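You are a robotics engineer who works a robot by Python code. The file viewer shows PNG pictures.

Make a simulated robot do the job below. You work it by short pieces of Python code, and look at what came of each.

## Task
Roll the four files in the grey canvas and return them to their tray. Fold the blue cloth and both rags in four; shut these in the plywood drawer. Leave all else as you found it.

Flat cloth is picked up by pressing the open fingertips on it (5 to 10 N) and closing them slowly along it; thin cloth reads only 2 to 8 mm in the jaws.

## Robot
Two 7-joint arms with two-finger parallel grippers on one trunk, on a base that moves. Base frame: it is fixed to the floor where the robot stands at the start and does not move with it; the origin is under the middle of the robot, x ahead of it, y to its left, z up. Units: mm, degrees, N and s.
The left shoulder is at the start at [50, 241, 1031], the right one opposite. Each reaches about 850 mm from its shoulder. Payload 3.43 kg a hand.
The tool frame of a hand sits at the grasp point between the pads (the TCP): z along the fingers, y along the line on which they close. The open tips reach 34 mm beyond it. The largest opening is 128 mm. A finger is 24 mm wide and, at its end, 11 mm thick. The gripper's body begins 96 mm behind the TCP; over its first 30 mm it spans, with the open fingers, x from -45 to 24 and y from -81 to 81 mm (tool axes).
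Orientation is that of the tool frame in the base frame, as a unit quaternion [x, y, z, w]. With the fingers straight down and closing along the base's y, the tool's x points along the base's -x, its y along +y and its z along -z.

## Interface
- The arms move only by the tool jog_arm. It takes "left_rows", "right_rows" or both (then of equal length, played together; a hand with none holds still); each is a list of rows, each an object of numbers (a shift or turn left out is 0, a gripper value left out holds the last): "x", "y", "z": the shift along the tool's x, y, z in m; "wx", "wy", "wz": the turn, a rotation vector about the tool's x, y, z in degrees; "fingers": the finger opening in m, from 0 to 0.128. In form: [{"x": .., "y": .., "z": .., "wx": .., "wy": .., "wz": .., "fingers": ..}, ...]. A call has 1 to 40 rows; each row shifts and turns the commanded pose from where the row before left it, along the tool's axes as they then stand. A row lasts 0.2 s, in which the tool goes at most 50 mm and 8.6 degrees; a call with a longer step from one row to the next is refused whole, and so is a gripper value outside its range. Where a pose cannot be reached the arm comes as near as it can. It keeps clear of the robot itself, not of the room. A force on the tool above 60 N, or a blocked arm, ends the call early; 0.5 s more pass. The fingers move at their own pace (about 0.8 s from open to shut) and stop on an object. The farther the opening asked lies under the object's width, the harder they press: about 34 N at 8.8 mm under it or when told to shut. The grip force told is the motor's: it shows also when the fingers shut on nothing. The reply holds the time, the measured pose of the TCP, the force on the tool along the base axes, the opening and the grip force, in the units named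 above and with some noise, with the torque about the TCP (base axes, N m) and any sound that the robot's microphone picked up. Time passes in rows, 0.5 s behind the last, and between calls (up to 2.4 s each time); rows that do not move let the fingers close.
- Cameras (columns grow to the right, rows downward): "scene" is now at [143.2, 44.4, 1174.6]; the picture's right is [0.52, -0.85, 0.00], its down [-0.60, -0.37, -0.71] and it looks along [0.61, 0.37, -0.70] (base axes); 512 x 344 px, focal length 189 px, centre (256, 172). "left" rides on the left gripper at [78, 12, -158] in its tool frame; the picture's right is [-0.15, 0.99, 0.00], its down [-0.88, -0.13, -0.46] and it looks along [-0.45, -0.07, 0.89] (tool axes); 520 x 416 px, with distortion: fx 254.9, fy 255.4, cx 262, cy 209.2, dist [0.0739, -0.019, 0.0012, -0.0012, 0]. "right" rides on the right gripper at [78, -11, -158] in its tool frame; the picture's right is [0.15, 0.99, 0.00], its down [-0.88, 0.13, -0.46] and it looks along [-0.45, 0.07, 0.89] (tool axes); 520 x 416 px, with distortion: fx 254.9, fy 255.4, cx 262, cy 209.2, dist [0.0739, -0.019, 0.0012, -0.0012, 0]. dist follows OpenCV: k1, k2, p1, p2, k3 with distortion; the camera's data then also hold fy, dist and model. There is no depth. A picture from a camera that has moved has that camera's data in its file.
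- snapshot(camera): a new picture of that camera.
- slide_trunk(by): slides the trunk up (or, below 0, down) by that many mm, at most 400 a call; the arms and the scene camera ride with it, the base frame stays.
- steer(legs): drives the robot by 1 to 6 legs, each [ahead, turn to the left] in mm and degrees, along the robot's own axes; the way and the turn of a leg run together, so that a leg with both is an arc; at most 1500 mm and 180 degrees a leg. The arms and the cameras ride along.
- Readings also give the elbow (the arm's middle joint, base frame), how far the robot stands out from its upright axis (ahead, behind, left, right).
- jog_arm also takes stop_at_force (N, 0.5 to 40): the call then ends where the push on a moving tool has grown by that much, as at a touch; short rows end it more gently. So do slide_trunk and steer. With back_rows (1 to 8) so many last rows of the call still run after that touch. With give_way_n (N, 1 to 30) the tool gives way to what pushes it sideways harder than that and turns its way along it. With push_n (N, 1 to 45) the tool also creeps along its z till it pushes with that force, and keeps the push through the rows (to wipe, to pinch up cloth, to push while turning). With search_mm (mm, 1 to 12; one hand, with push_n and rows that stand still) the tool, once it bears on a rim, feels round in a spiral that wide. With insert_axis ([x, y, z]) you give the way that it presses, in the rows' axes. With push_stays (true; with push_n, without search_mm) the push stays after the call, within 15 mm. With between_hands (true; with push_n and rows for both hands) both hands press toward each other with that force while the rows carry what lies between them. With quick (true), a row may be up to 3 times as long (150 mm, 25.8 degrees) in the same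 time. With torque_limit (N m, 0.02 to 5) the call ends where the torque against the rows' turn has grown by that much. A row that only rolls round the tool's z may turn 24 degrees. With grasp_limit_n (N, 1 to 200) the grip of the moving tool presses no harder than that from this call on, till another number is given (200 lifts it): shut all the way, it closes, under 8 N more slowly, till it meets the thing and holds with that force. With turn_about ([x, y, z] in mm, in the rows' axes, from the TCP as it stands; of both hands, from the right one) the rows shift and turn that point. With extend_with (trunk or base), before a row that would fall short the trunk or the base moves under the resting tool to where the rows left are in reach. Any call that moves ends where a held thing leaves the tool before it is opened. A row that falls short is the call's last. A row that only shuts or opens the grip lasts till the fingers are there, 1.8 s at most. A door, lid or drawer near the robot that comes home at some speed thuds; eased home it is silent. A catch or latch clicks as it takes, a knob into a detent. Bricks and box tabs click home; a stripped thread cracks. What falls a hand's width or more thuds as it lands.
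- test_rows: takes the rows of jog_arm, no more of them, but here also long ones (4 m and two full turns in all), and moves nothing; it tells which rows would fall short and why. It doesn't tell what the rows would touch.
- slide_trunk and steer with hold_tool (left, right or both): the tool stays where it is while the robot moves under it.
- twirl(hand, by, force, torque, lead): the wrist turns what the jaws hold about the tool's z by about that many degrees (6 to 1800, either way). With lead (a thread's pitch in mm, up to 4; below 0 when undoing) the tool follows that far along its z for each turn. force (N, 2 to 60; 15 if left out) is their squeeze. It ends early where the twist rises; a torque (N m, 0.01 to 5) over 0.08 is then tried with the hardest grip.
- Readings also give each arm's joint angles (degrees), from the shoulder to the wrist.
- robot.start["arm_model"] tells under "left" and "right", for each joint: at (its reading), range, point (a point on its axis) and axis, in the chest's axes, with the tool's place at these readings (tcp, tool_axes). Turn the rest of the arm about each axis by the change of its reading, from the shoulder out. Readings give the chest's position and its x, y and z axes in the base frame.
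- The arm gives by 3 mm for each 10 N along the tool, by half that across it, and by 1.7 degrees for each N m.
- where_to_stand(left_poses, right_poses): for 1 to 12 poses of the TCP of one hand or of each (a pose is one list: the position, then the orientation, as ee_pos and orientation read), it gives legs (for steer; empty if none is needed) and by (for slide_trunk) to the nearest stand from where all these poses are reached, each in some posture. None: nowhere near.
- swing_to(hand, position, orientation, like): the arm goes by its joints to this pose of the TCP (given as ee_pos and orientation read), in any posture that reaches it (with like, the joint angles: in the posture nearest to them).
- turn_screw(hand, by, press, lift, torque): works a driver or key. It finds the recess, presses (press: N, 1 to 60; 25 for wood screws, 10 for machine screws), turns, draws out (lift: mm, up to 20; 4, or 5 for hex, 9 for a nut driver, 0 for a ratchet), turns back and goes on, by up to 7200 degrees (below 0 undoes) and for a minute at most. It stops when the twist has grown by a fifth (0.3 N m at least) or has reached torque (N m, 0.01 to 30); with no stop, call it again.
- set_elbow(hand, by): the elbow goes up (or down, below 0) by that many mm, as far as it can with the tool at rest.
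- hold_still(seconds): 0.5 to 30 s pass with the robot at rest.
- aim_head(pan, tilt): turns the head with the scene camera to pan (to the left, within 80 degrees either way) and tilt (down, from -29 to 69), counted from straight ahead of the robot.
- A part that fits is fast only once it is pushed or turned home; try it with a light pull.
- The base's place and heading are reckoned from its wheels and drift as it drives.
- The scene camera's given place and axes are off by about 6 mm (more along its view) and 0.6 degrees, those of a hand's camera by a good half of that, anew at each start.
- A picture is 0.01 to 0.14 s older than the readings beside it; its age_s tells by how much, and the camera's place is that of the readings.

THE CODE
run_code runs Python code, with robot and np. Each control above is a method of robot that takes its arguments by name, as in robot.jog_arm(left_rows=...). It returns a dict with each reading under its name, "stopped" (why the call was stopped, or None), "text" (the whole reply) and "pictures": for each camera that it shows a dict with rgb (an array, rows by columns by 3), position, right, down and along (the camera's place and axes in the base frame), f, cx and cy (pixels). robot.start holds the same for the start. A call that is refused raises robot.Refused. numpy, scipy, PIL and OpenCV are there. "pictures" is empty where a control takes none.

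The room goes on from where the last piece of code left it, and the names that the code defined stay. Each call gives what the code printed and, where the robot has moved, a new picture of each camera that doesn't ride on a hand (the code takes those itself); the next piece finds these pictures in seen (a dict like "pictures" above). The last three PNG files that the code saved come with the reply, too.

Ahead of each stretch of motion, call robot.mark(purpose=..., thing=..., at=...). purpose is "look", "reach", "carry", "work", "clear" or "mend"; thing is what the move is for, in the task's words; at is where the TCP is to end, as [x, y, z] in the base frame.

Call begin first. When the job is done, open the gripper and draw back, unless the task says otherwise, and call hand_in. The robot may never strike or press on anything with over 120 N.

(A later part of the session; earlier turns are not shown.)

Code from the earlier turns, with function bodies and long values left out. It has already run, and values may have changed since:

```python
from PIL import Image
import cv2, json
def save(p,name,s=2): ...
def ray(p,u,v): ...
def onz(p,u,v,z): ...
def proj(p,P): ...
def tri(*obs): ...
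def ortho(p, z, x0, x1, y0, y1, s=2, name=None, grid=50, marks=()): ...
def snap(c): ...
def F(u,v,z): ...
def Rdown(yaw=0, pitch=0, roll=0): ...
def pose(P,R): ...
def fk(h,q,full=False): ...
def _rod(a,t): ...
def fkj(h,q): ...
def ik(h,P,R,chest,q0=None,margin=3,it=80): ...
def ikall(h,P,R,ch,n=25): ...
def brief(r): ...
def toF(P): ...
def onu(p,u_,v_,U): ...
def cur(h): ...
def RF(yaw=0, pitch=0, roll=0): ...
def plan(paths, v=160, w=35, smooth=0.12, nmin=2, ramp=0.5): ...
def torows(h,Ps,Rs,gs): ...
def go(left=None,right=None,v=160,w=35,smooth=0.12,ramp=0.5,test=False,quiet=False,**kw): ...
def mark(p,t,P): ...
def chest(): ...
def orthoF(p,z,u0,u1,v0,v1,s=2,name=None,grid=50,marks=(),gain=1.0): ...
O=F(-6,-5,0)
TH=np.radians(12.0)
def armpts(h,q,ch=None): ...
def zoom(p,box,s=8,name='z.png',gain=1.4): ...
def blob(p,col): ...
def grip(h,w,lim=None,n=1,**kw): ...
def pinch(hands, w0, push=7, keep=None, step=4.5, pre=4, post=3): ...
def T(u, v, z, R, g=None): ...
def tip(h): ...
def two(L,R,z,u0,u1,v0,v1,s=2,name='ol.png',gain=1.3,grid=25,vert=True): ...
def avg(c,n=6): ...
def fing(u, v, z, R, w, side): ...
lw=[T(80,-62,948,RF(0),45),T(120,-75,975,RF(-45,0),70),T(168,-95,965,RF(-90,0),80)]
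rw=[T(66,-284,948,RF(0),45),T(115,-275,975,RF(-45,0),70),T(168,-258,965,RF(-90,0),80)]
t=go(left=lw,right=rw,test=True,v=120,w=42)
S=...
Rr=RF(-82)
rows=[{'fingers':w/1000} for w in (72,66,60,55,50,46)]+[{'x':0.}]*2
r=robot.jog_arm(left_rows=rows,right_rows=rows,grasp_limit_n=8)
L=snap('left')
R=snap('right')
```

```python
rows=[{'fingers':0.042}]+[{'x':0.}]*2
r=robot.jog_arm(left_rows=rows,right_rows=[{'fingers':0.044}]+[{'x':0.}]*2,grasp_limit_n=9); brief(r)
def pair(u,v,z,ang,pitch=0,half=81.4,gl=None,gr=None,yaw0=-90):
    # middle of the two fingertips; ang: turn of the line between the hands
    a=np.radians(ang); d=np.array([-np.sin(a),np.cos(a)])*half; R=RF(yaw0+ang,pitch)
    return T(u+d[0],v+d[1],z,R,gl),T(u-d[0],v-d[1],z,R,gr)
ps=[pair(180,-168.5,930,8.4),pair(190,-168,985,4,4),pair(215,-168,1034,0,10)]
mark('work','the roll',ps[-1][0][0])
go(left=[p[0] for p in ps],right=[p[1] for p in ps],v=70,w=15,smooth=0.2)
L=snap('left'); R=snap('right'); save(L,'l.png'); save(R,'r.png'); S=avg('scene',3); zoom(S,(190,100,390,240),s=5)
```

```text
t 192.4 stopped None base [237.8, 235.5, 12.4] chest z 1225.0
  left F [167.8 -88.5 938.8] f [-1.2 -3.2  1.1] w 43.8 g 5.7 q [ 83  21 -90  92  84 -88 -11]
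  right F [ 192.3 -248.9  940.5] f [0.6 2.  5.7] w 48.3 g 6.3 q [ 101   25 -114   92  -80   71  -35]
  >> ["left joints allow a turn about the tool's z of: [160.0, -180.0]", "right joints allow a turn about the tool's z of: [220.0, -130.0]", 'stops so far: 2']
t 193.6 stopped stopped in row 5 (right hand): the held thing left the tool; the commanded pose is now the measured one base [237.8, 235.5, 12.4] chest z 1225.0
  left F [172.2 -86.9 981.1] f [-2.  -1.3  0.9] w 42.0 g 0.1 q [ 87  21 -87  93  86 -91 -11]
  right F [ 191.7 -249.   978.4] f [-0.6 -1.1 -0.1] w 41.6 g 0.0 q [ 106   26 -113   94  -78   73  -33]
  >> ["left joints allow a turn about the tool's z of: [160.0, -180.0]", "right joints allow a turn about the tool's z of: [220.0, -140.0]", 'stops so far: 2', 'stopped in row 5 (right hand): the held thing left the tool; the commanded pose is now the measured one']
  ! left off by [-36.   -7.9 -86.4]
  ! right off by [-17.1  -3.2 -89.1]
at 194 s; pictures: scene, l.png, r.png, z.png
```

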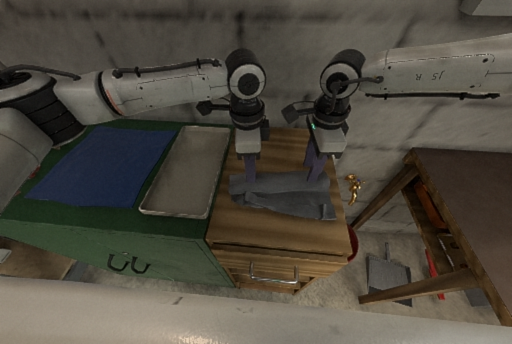

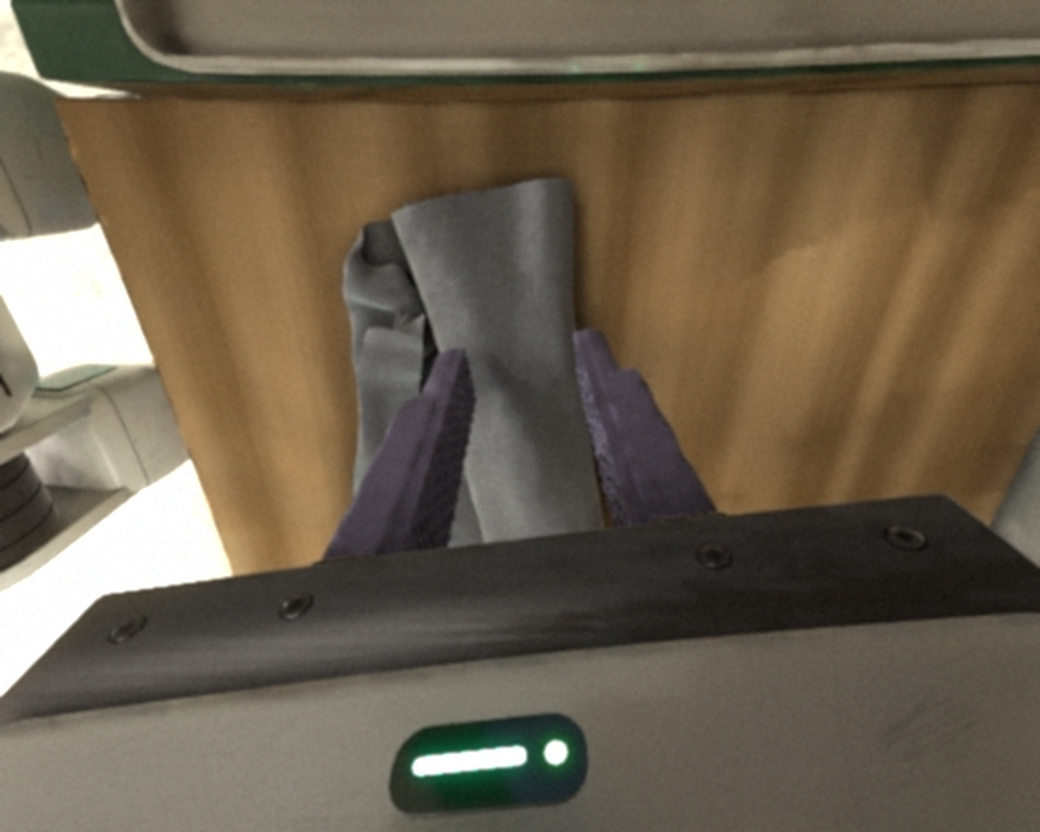

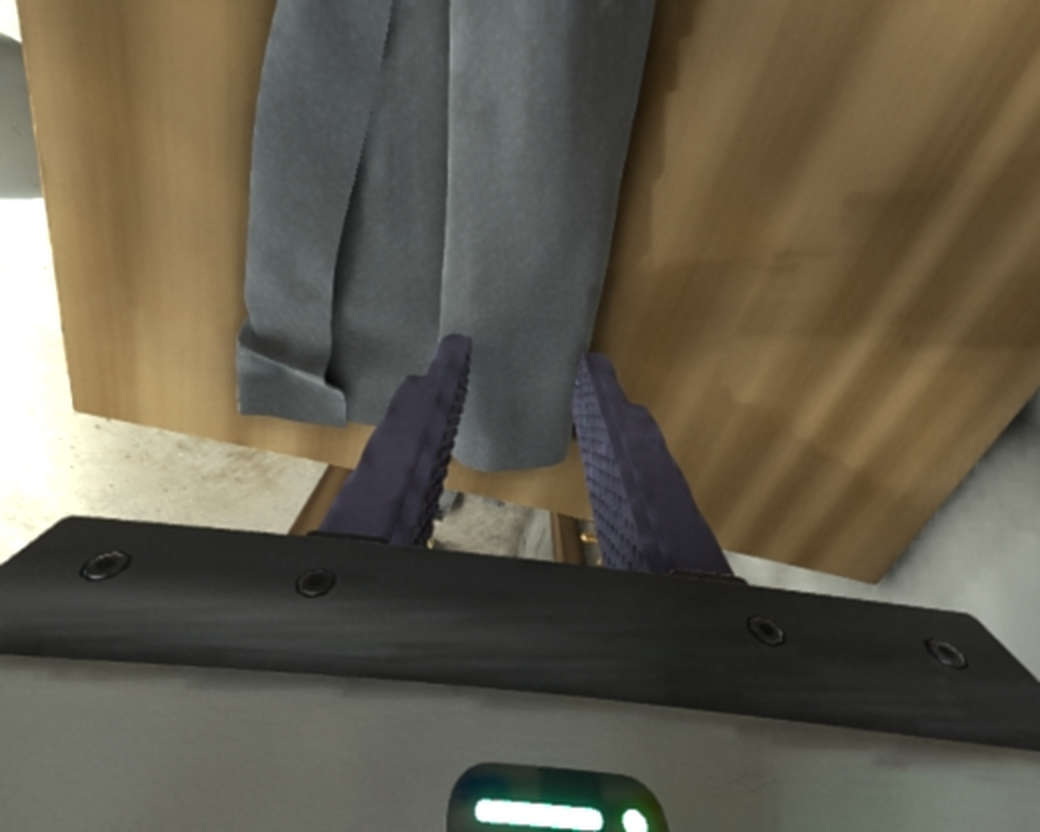

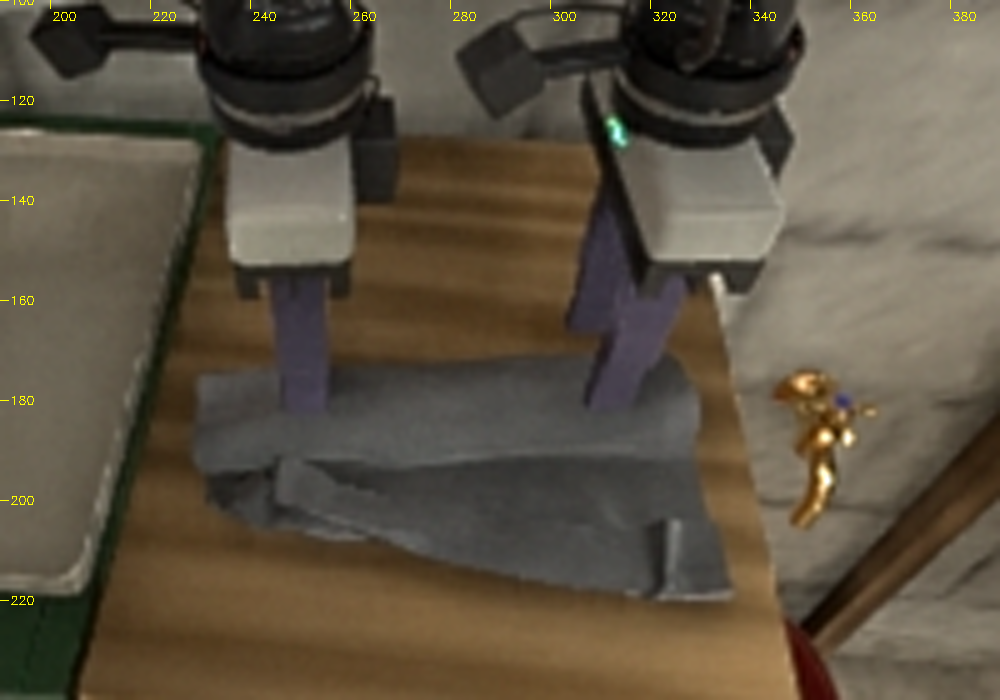

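```python
a=orthoF(L,918,20,260,-200,20,s=2.5,gain=1.4,grid=25); b=orthoF(R,918,20,260,-360,-140,s=2.5,gain=1.4,grid=25); Image.fromarray(np.hstack([a,b])).save('ol.png')
mark('mend','the roll',T(168,-88,904,Rr)[0])
go(left=[T(169,-90,945,Rr,76)],right=[T(192,-249,943,Rr,76)],v=10,quiet=True,grasp_limit_n=200)
go(left=[T(169,-90,903,Rr)],right=[T(192,-249,903,Rr)],v=25,ramp=0.1,stop_at_force=8,quiet=True)
print(tip('left'),tip('right'))
rows=[{'fingers':w/1000} for w in (70,63,56,50)]+[{'fingers':0.}]
r=robot.jog_arm(left_rows=rows,right_rows=rows,grasp_limit_n=14); brief(r)
L=snap('left'); R=snap('right'); save(L,'l.png'); save(R,'r.png')
```

```text
[168.8 -89.5 903.8] [ 191.7 -248.8  902.7]
t 199.8 stopped None base [237.8, 235.5, 12.4] chest z 1225.1
  left F [169.3 -90.1 937.7] f [-3.6 -0.2  2.7] w 47.2 g 10.4 q [ 82  20 -89  91  83 -88 -11]
  right F [ 192.8 -248.7  937. ] f [0.8 2.5 2.5] w 50.4 g 14.0 q [ 101   24 -114   92  -80   70  -34]
  >> ["left joints allow a turn about the tool's z of: [160.0, -180.0]", "right joints allow a turn about the tool's z of: [220.0, -130.0]", 'stops so far: 2']
at 200 s; pictures: scene, ol.png, l.png, r.png
```

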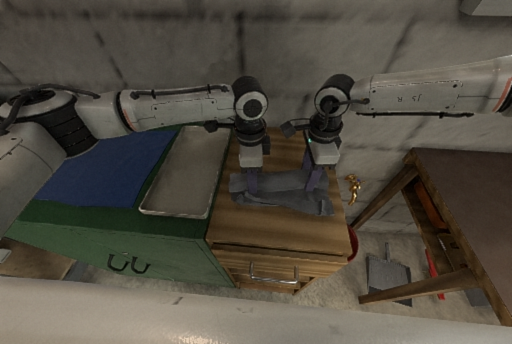

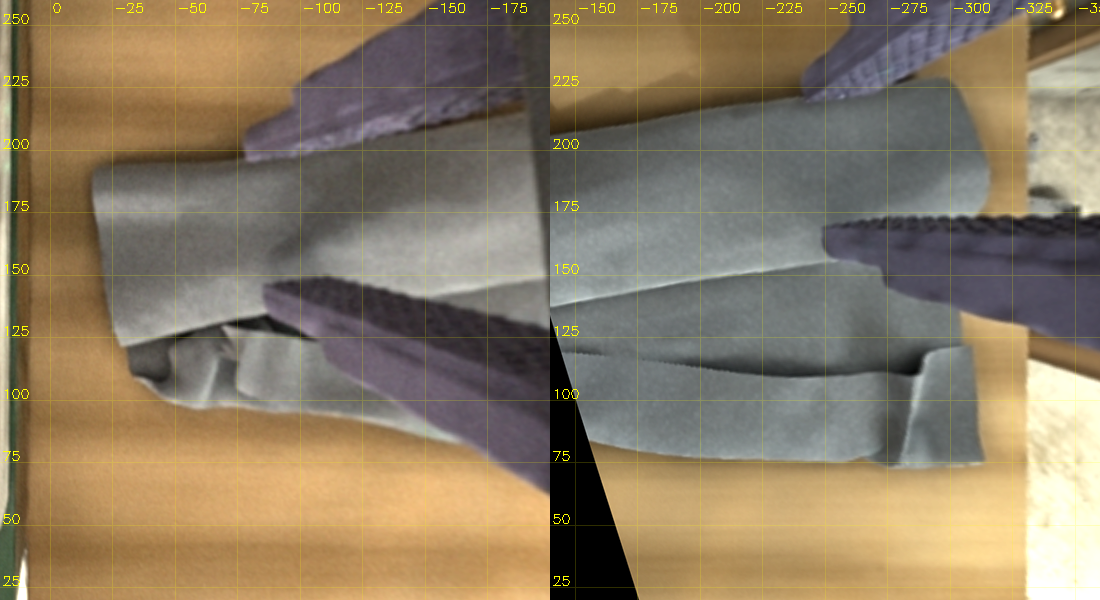

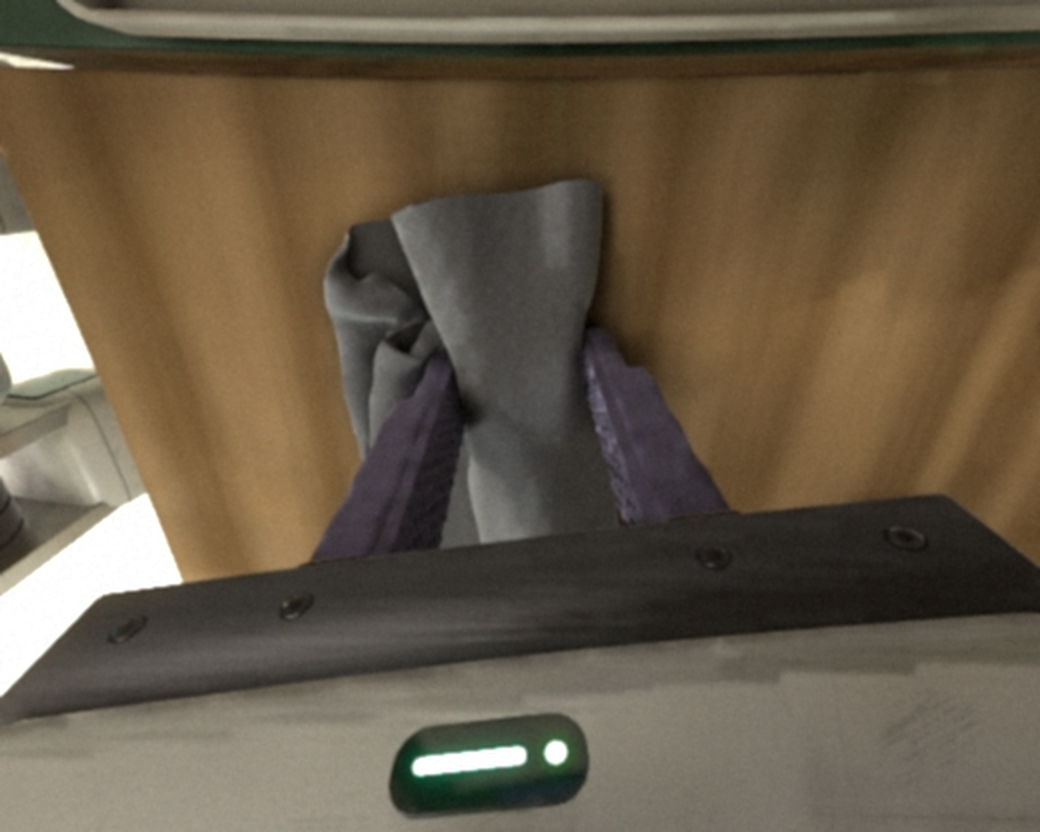

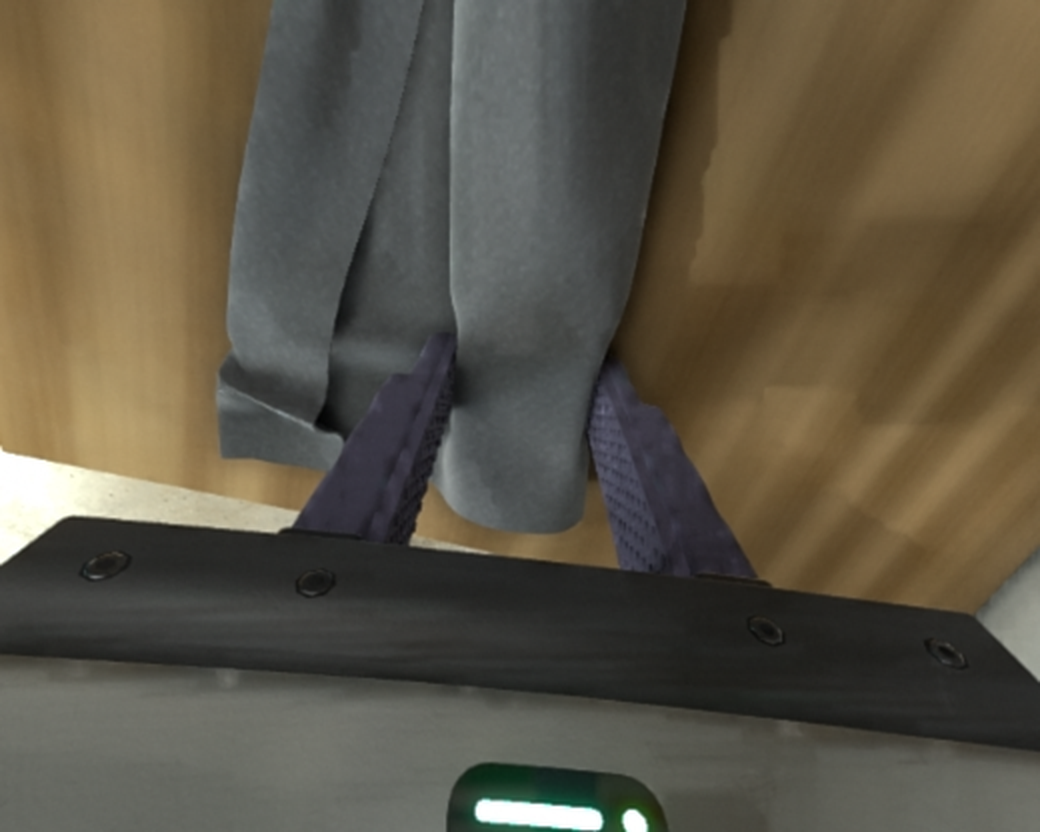

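```python
ps=[pair(181,-169.4,915,8.4,half=80.2),pair(181,-169.4,945,8.4,half=80.2)]
mark('work','the roll',pair(215,-168,1034,0,10)[0][0])
go(left=[p[0] for p in ps],right=[p[1] for p in ps],v=30,w=15,smooth=0.2,grasp_limit_n=18)
L=snap('left'); R=snap('right'); save(L,'l.png'); save(R,'r.png'); S=avg('scene',3); zoom(S,(190,100,390,240),s=5)
```

```text
t 202.5 stopped None base [237.8, 235.5, 12.4] chest z 1225.0
  left F [167.9 -90.3 978.1] f [-3.3 -2.  -1.2] w 44.4 g 15.5 q [ 86  21 -86  93  86 -92 -10]
  right F [ 192.4 -249.   978.4] f [ 1.6  2.2 -0.8] w 51.4 g 20.4 q [ 105   26 -112   93  -77   74  -35]
  >> ["left joints allow a turn about the tool's z of: [160.0, -180.0]", "right joints allow a turn about the tool's z of: [220.0, -130.0]", 'stops so far: 2']
at 204 s; pictures: scene, l.png, r.png, z.png
```

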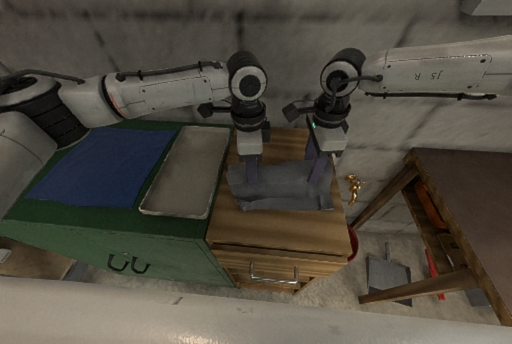

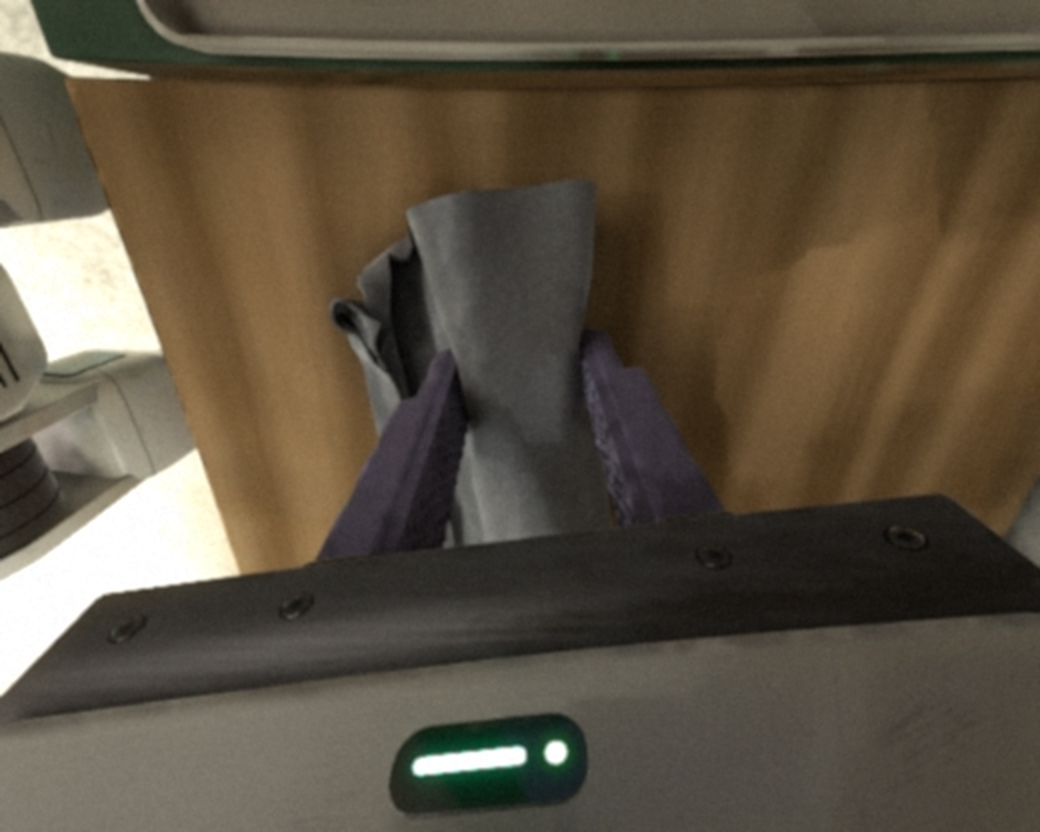

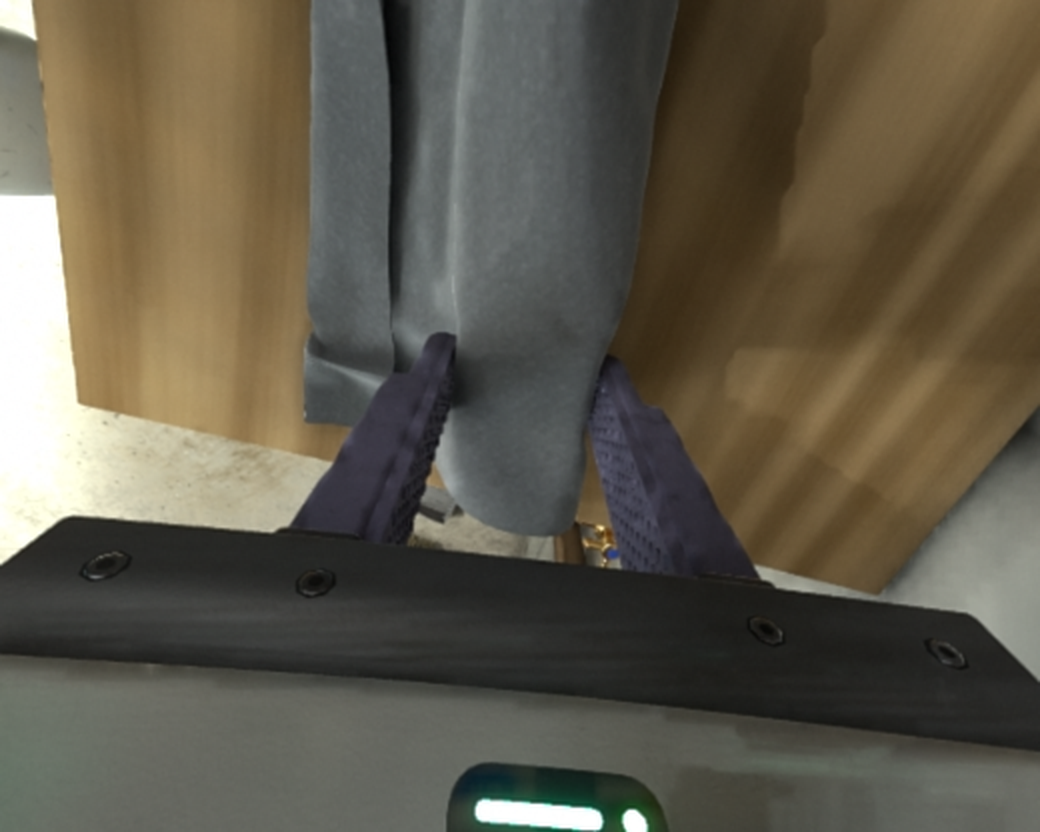

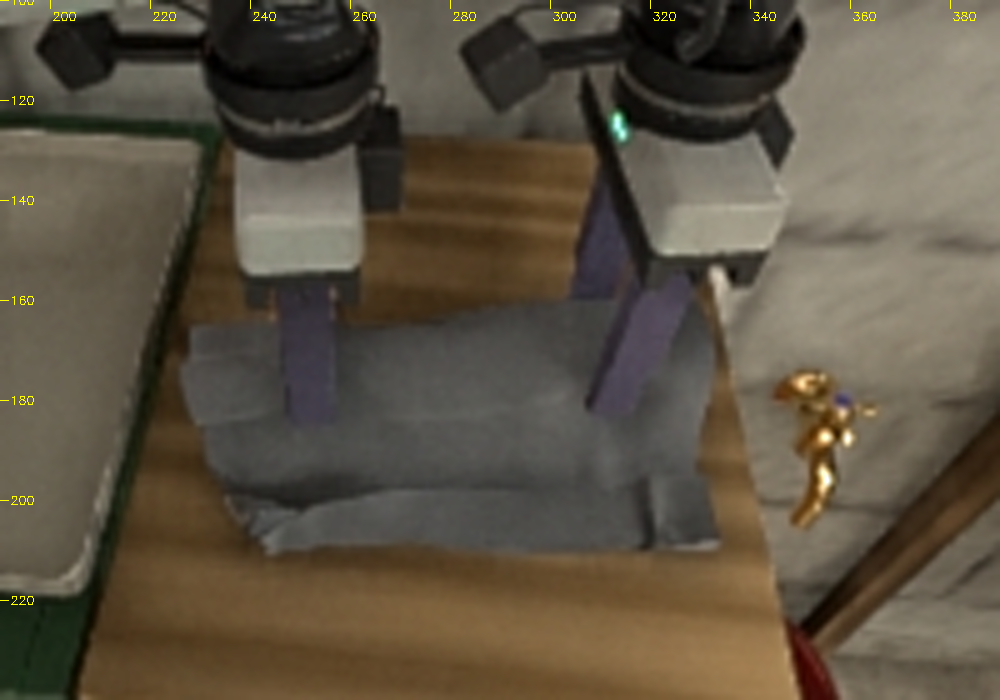

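```python
ps=[pair(192,-168,985,5,4,half=80.2),pair(222,-166,1034,0,10,half=80.2)]
go(left=[p[0] for p in ps],right=[p[1] for p in ps],v=60,w=15,smooth=0.2)
L=snap('left'); R=snap('right'); save(L,'l.png'); S=avg('scene',4); zoom(S,(190,100,390,240),s=5)
def frontF(p,U,z0,z1,v0,v1,s=3,name='of.png',gain=1.5,grid=25):
    H=int((z1-z0)*s); W=int((v1-v0)*s)
    ZZ,VV=np.meshgrid(z1-(np.arange(H)+.5)/s,v1-(np.arange(W)+.5)/s,indexing='ij')
    P=np.stack([O[0]+U*np.cos(TH)-VV*np.sin(TH),O[1]+U*np.sin(TH)+VV*np.cos(TH),ZZ],-1)
    uv=np.nan_to_num(proj(p,P),nan=-99).astype(np.float32)
    im=cv2.remap(p['rgb'],uv[...,0]-.5,uv[...,1]-.5,cv2.INTER_CUBIC); im=np.ascontiguousarray(np.clip(im*gain,0,255).astype(np.uint8))
    ov=im.copy(); us=range(int(np.ceil(z0/grid)*grid),int(z1),grid); vs=range(int(np.ceil(v0/grid)*grid),int(v1),grid)
    for x in us: r=int((z1-x)*s); cv2.line(ov,(0,r),(W,r),(255,255,0),1)
    for y in vs: c=int((v1-y)*s); cv2.line(ov,(c,0),(c,H),(255,255,0),1)
    im=cv2.addWeighted(im,.82,ov,.18,0)
    for x in us: r=int((z1-x)*s); cv2.putText(im,str(x),(2,r-2),0,.45,(255,255,0),1)
    for y in vs: c=int((v1-y)*s); cv2.putText(im,str(y),(c+2,12),0,.45,(255,255,0),1)
    if name: Image.fromarray(im).save(name)
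    return im
frontF(S,195,860,1130,-360,20);
```

```text
t 207.1 stopped stopped in row 7 (right hand): the held thing left the tool; the commanded pose is now the measured one base [237.8, 235.5, 12.4] chest z 1225.0
  left F [ 191.3  -87.3 1030.5] f [-1.3  0.1  0.5] w 19.9 g 0.0 q [ 92  20 -85  92  87 -94 -15]
  right F [ 201.1 -247.1 1029.8] f [-0.2  1.2  0.9] w 25.5 g 0.1 q [ 111   26 -111   95  -76   76  -30]
  >> ["left joints allow a turn about the tool's z of: [150.0, -190.0]", "right joints allow a turn about the tool's z of: [220.0, -140.0]", 'stops so far: 2', 'stopped in row 7 (right hand): the held thing left the tool; the commanded pose is now the measured one']
  ! left off by [-23.9  -6.6 -37. ]
  ! right off by [-14.5  -4.  -37.7]
at 208 s; pictures: scene, l.png, z.png, of.png
```

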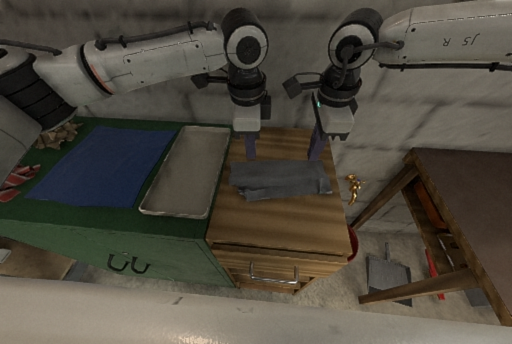

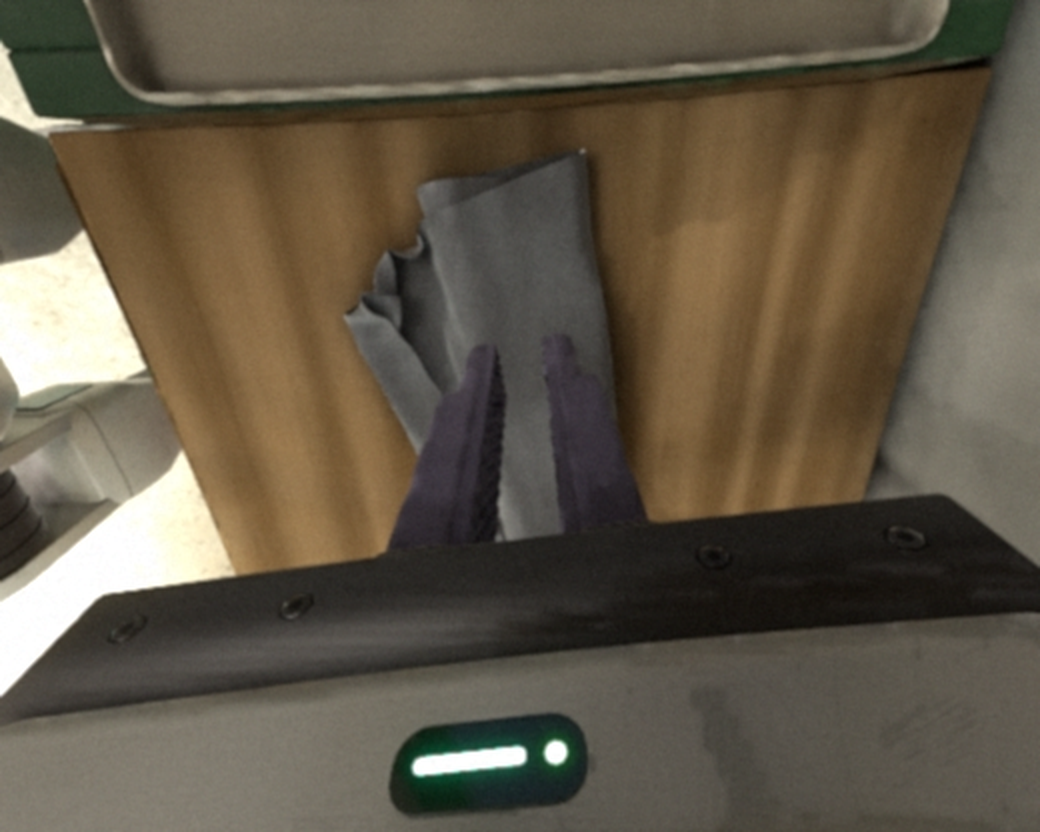

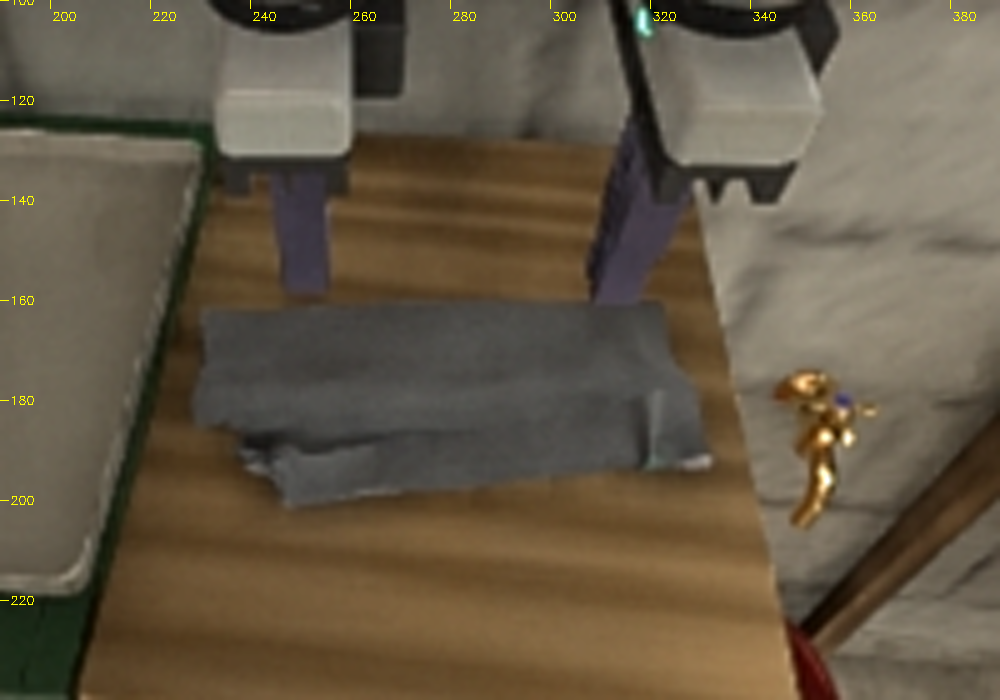

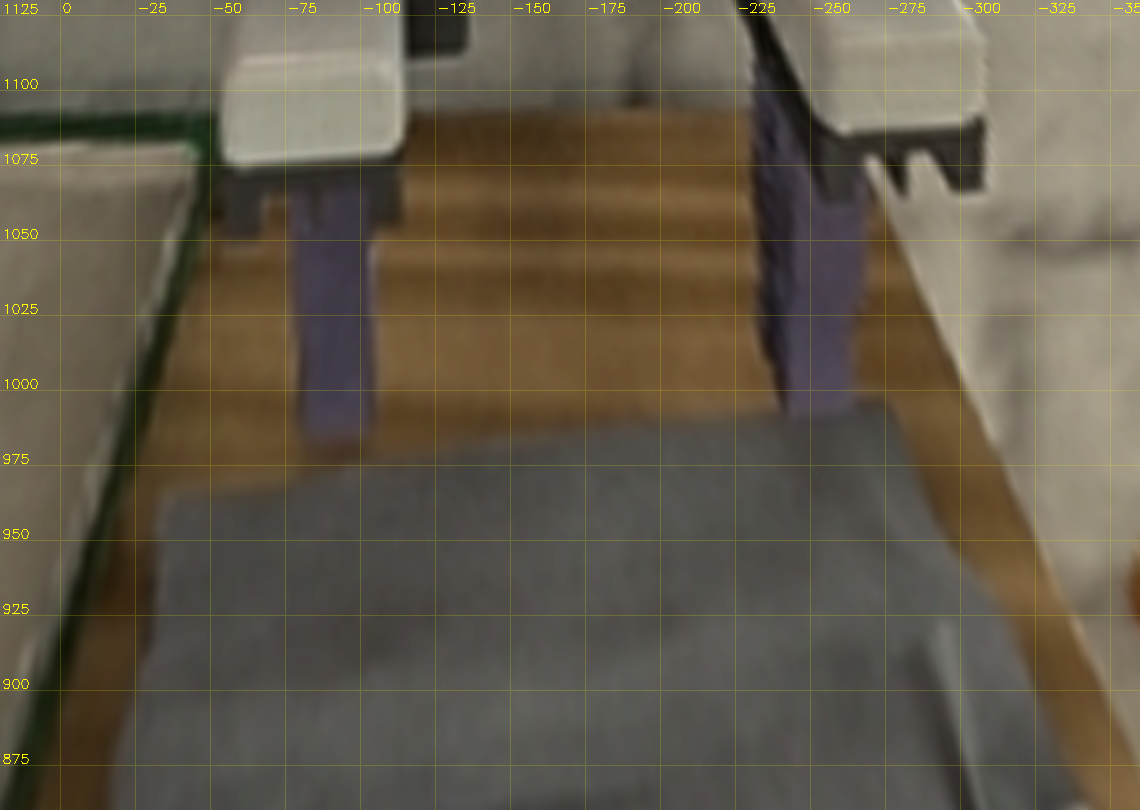

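```python
L=avg('left',3); R=avg('right',3); save(R,'r.png')
a=orthoF(L,915,80,300,-200,20,s=2.7,gain=1.5,grid=25); b=orthoF(R,915,80,300,-360,-140,s=2.7,gain=1.5,grid=25); Image.fromarray(np.hstack([a,b])).save('ol.png')
orthoF(S,912,80,300,-360,20,s=3,name='os.png',gain=1.7,grid=25);
```

```text
at 208 s; pictures: r.png, ol.png, os.png
```

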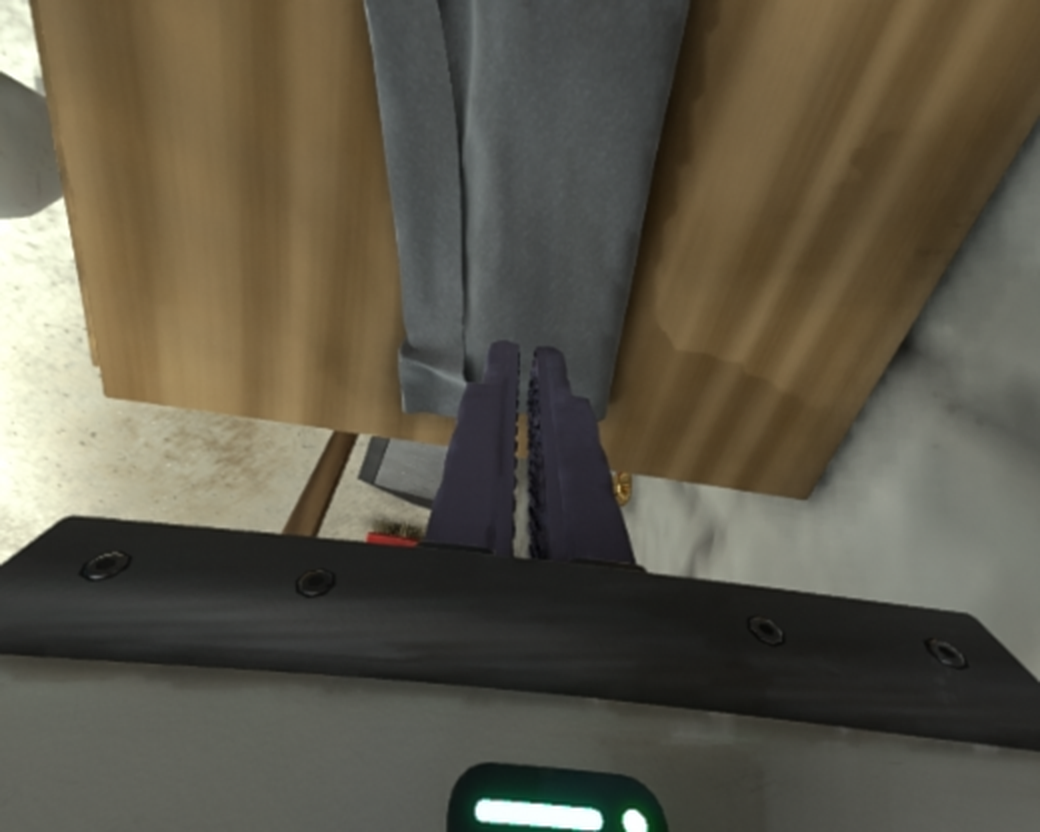

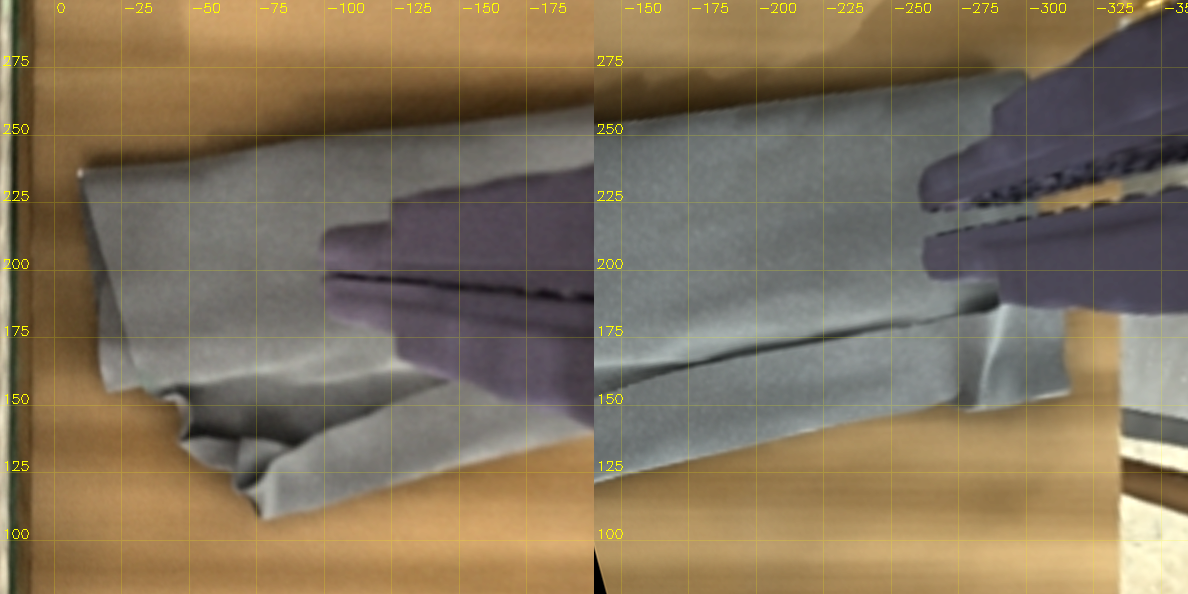

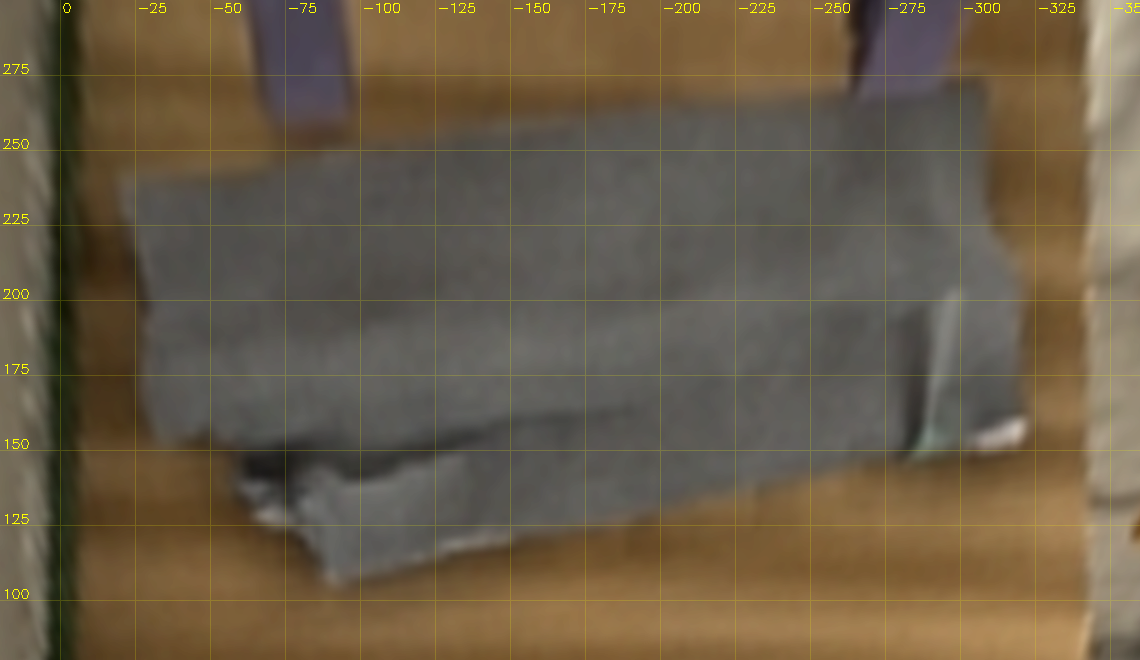

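```python
Rl=RF(10)
mark('mend','the grey canvas',T(75,-185,903,Rl)[0])
lw=[T(170,-130,975,RF(-40,2),100),T(146,-172,940,Rl,126),T(146,-172,909,Rl)]
rw=[T(170,-320,1000,RF(-86,2),40),T(150,-390,1000,RF(-86,0)),T(150,-400,990,RF(-86,0))]
go(left=lw,right=rw,v=110,w=42,grasp_limit_n=200,quiet=True)
L=snap('left'); orthoF(L,906,60,240,-340,0,s=3,name='ol.png',gain=1.5,grid=25)
rows=[{'x':0.}]*5+[{'x':0.004}]+[{'x':0.007}]*9+[{'x':0.004}]
r=robot.jog_arm(left_rows=rows,push_n=4); brief(r); print(tip('left'))
L=snap('left'); save(L,'l.png'); S=avg('scene',3); orthoF(S,912,30,300,-360,20,s=3,name='os.png',gain=1.7,grid=25);
```

```text
t 215.0 stopped None base [237.8, 235.5, 12.4] chest z 1225.2
  left F [  77.1 -183.6  936.2] f [2.3 0.9 3.2] w 126.0 g 0.1 q [ 80   7 -89  99  80 -91 101]
  right F [ 149.9 -399.9 1024. ] f [-1.9  1.6  1. ] w 39.9 g 0.1 q [ 115   53 -115  109  -77   81  -42]
  >> ["left joints allow a turn about the tool's z of: [270.0, -80.0]", 'stops so far: 2']
[  77.3 -183.6  902.2]
at 215 s; pictures: scene, ol.png, l.png, os.png
```

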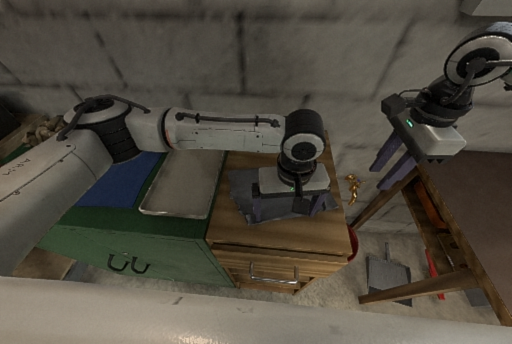

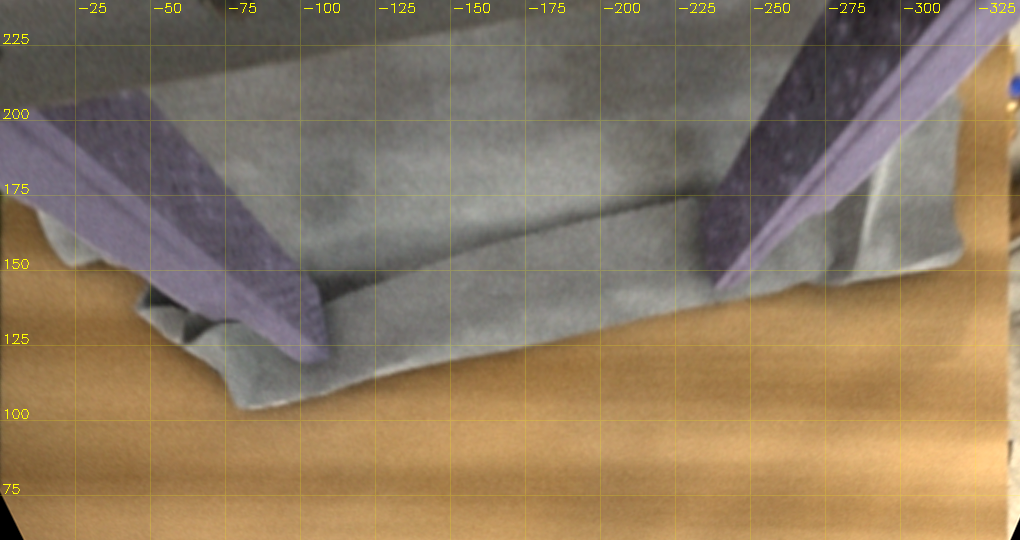

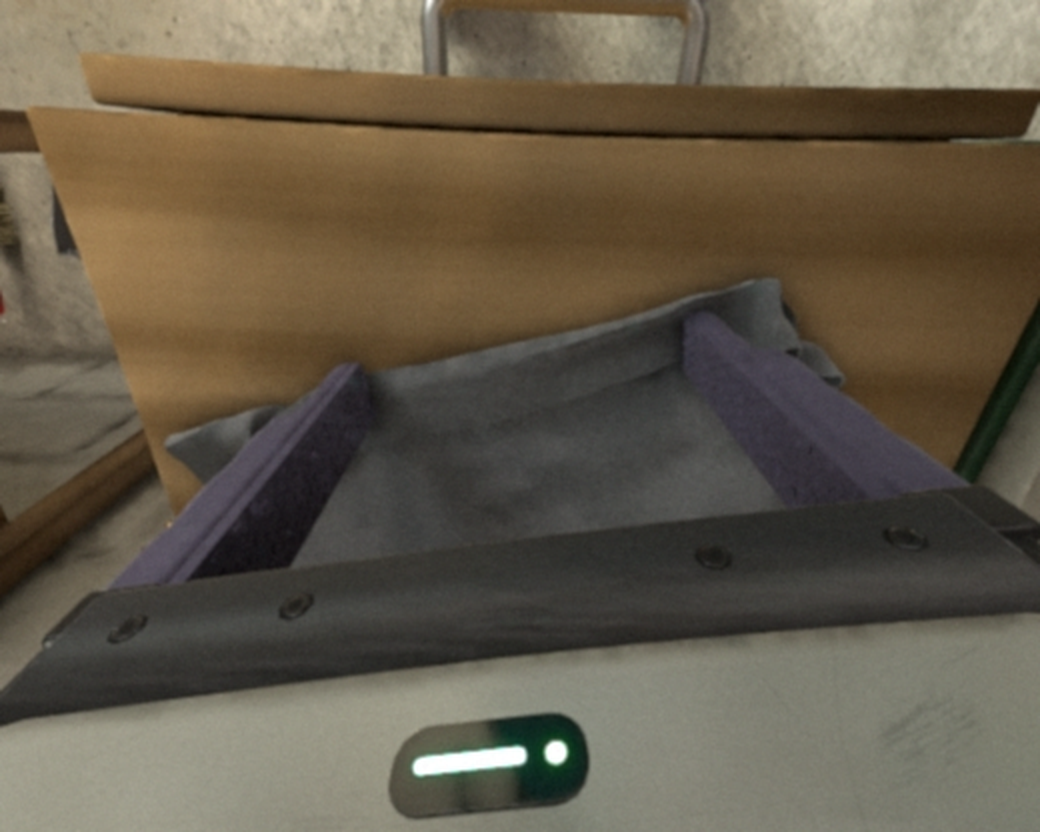

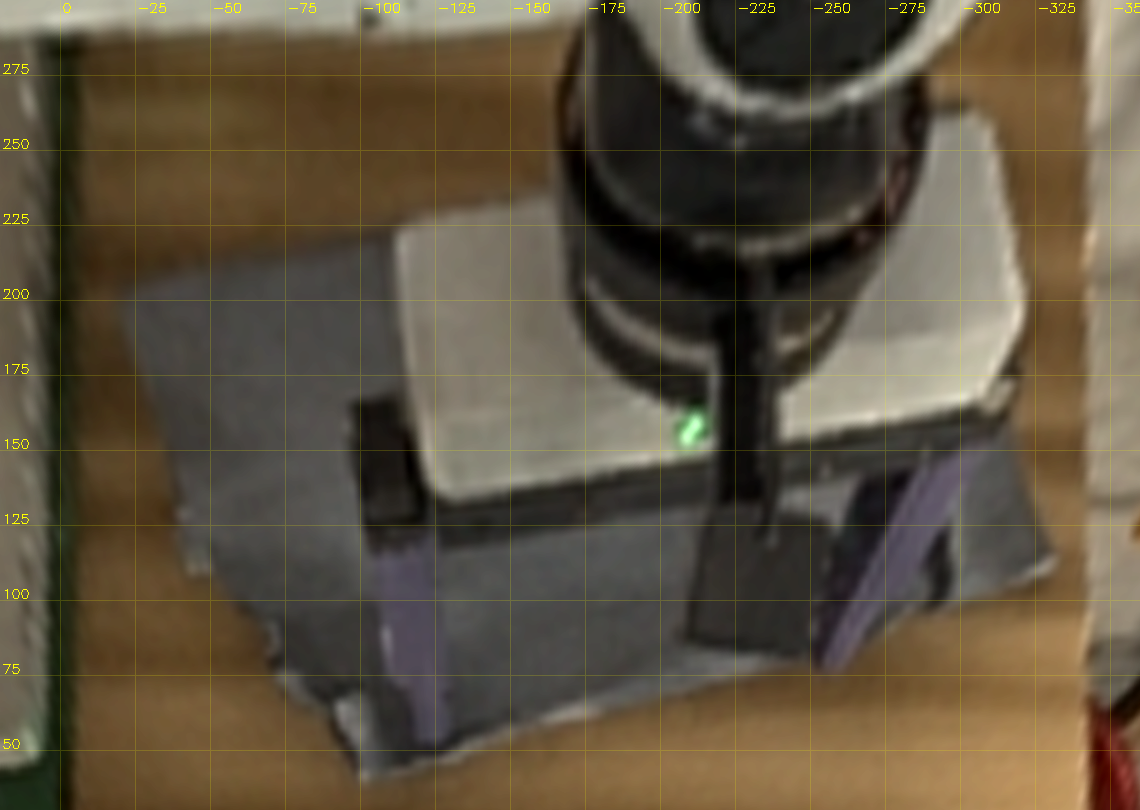

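```python
lw=[T(78,-183,925,Rl,110),T(82,-150,955,RF(-30),60),T(85,-112,950,RF(-76),8)]
rw=[T(150,-400,990,RF(-86,0),30),T(135,-340,975,RF(-82,0),20),T(118,-277,950,RF(-76),8)]
mark('mend','the grey canvas, hem',lw[-1][0])
go(left=lw,right=rw,v=110,w=42)
L=avg('left',2); R=avg('right',2); save(L,'l.png'); S=avg('scene',3); orthoF(S,912,10,300,-360,20,s=3,name='os.png',gain=1.7,grid=25);
a=orthoF(L,904,10,250,-220,0,s=2.7,gain=1.5,grid=25); b=orthoF(R,904,10,250,-360,-160,s=2.7,gain=1.5,grid=25); Image.fromarray(np.hstack([a,b])).save('ol.png')
```

```text
t 218.2 stopped None base [237.8, 235.5, 12.4] chest z 1225.7
  left F [  84.1 -112.1  982.9] f [-0.2  0.7  0.3] w 8.8 g 0.1 q [ 85  20 -86 109  87 -94  12]
  right F [ 118.3 -277.4  984. ] f [-0.2  1.4  0.6] w 8.0 g 0.2 q [ 109   35 -113  112  -80   74  -31]
  >> ["left joints allow a turn about the tool's z of: [180.0, -160.0]", "right joints allow a turn about the tool's z of: [210.0, -140.0]", 'stops so far: 2']
at 218 s; pictures: scene, l.png, os.png, ol.png
```

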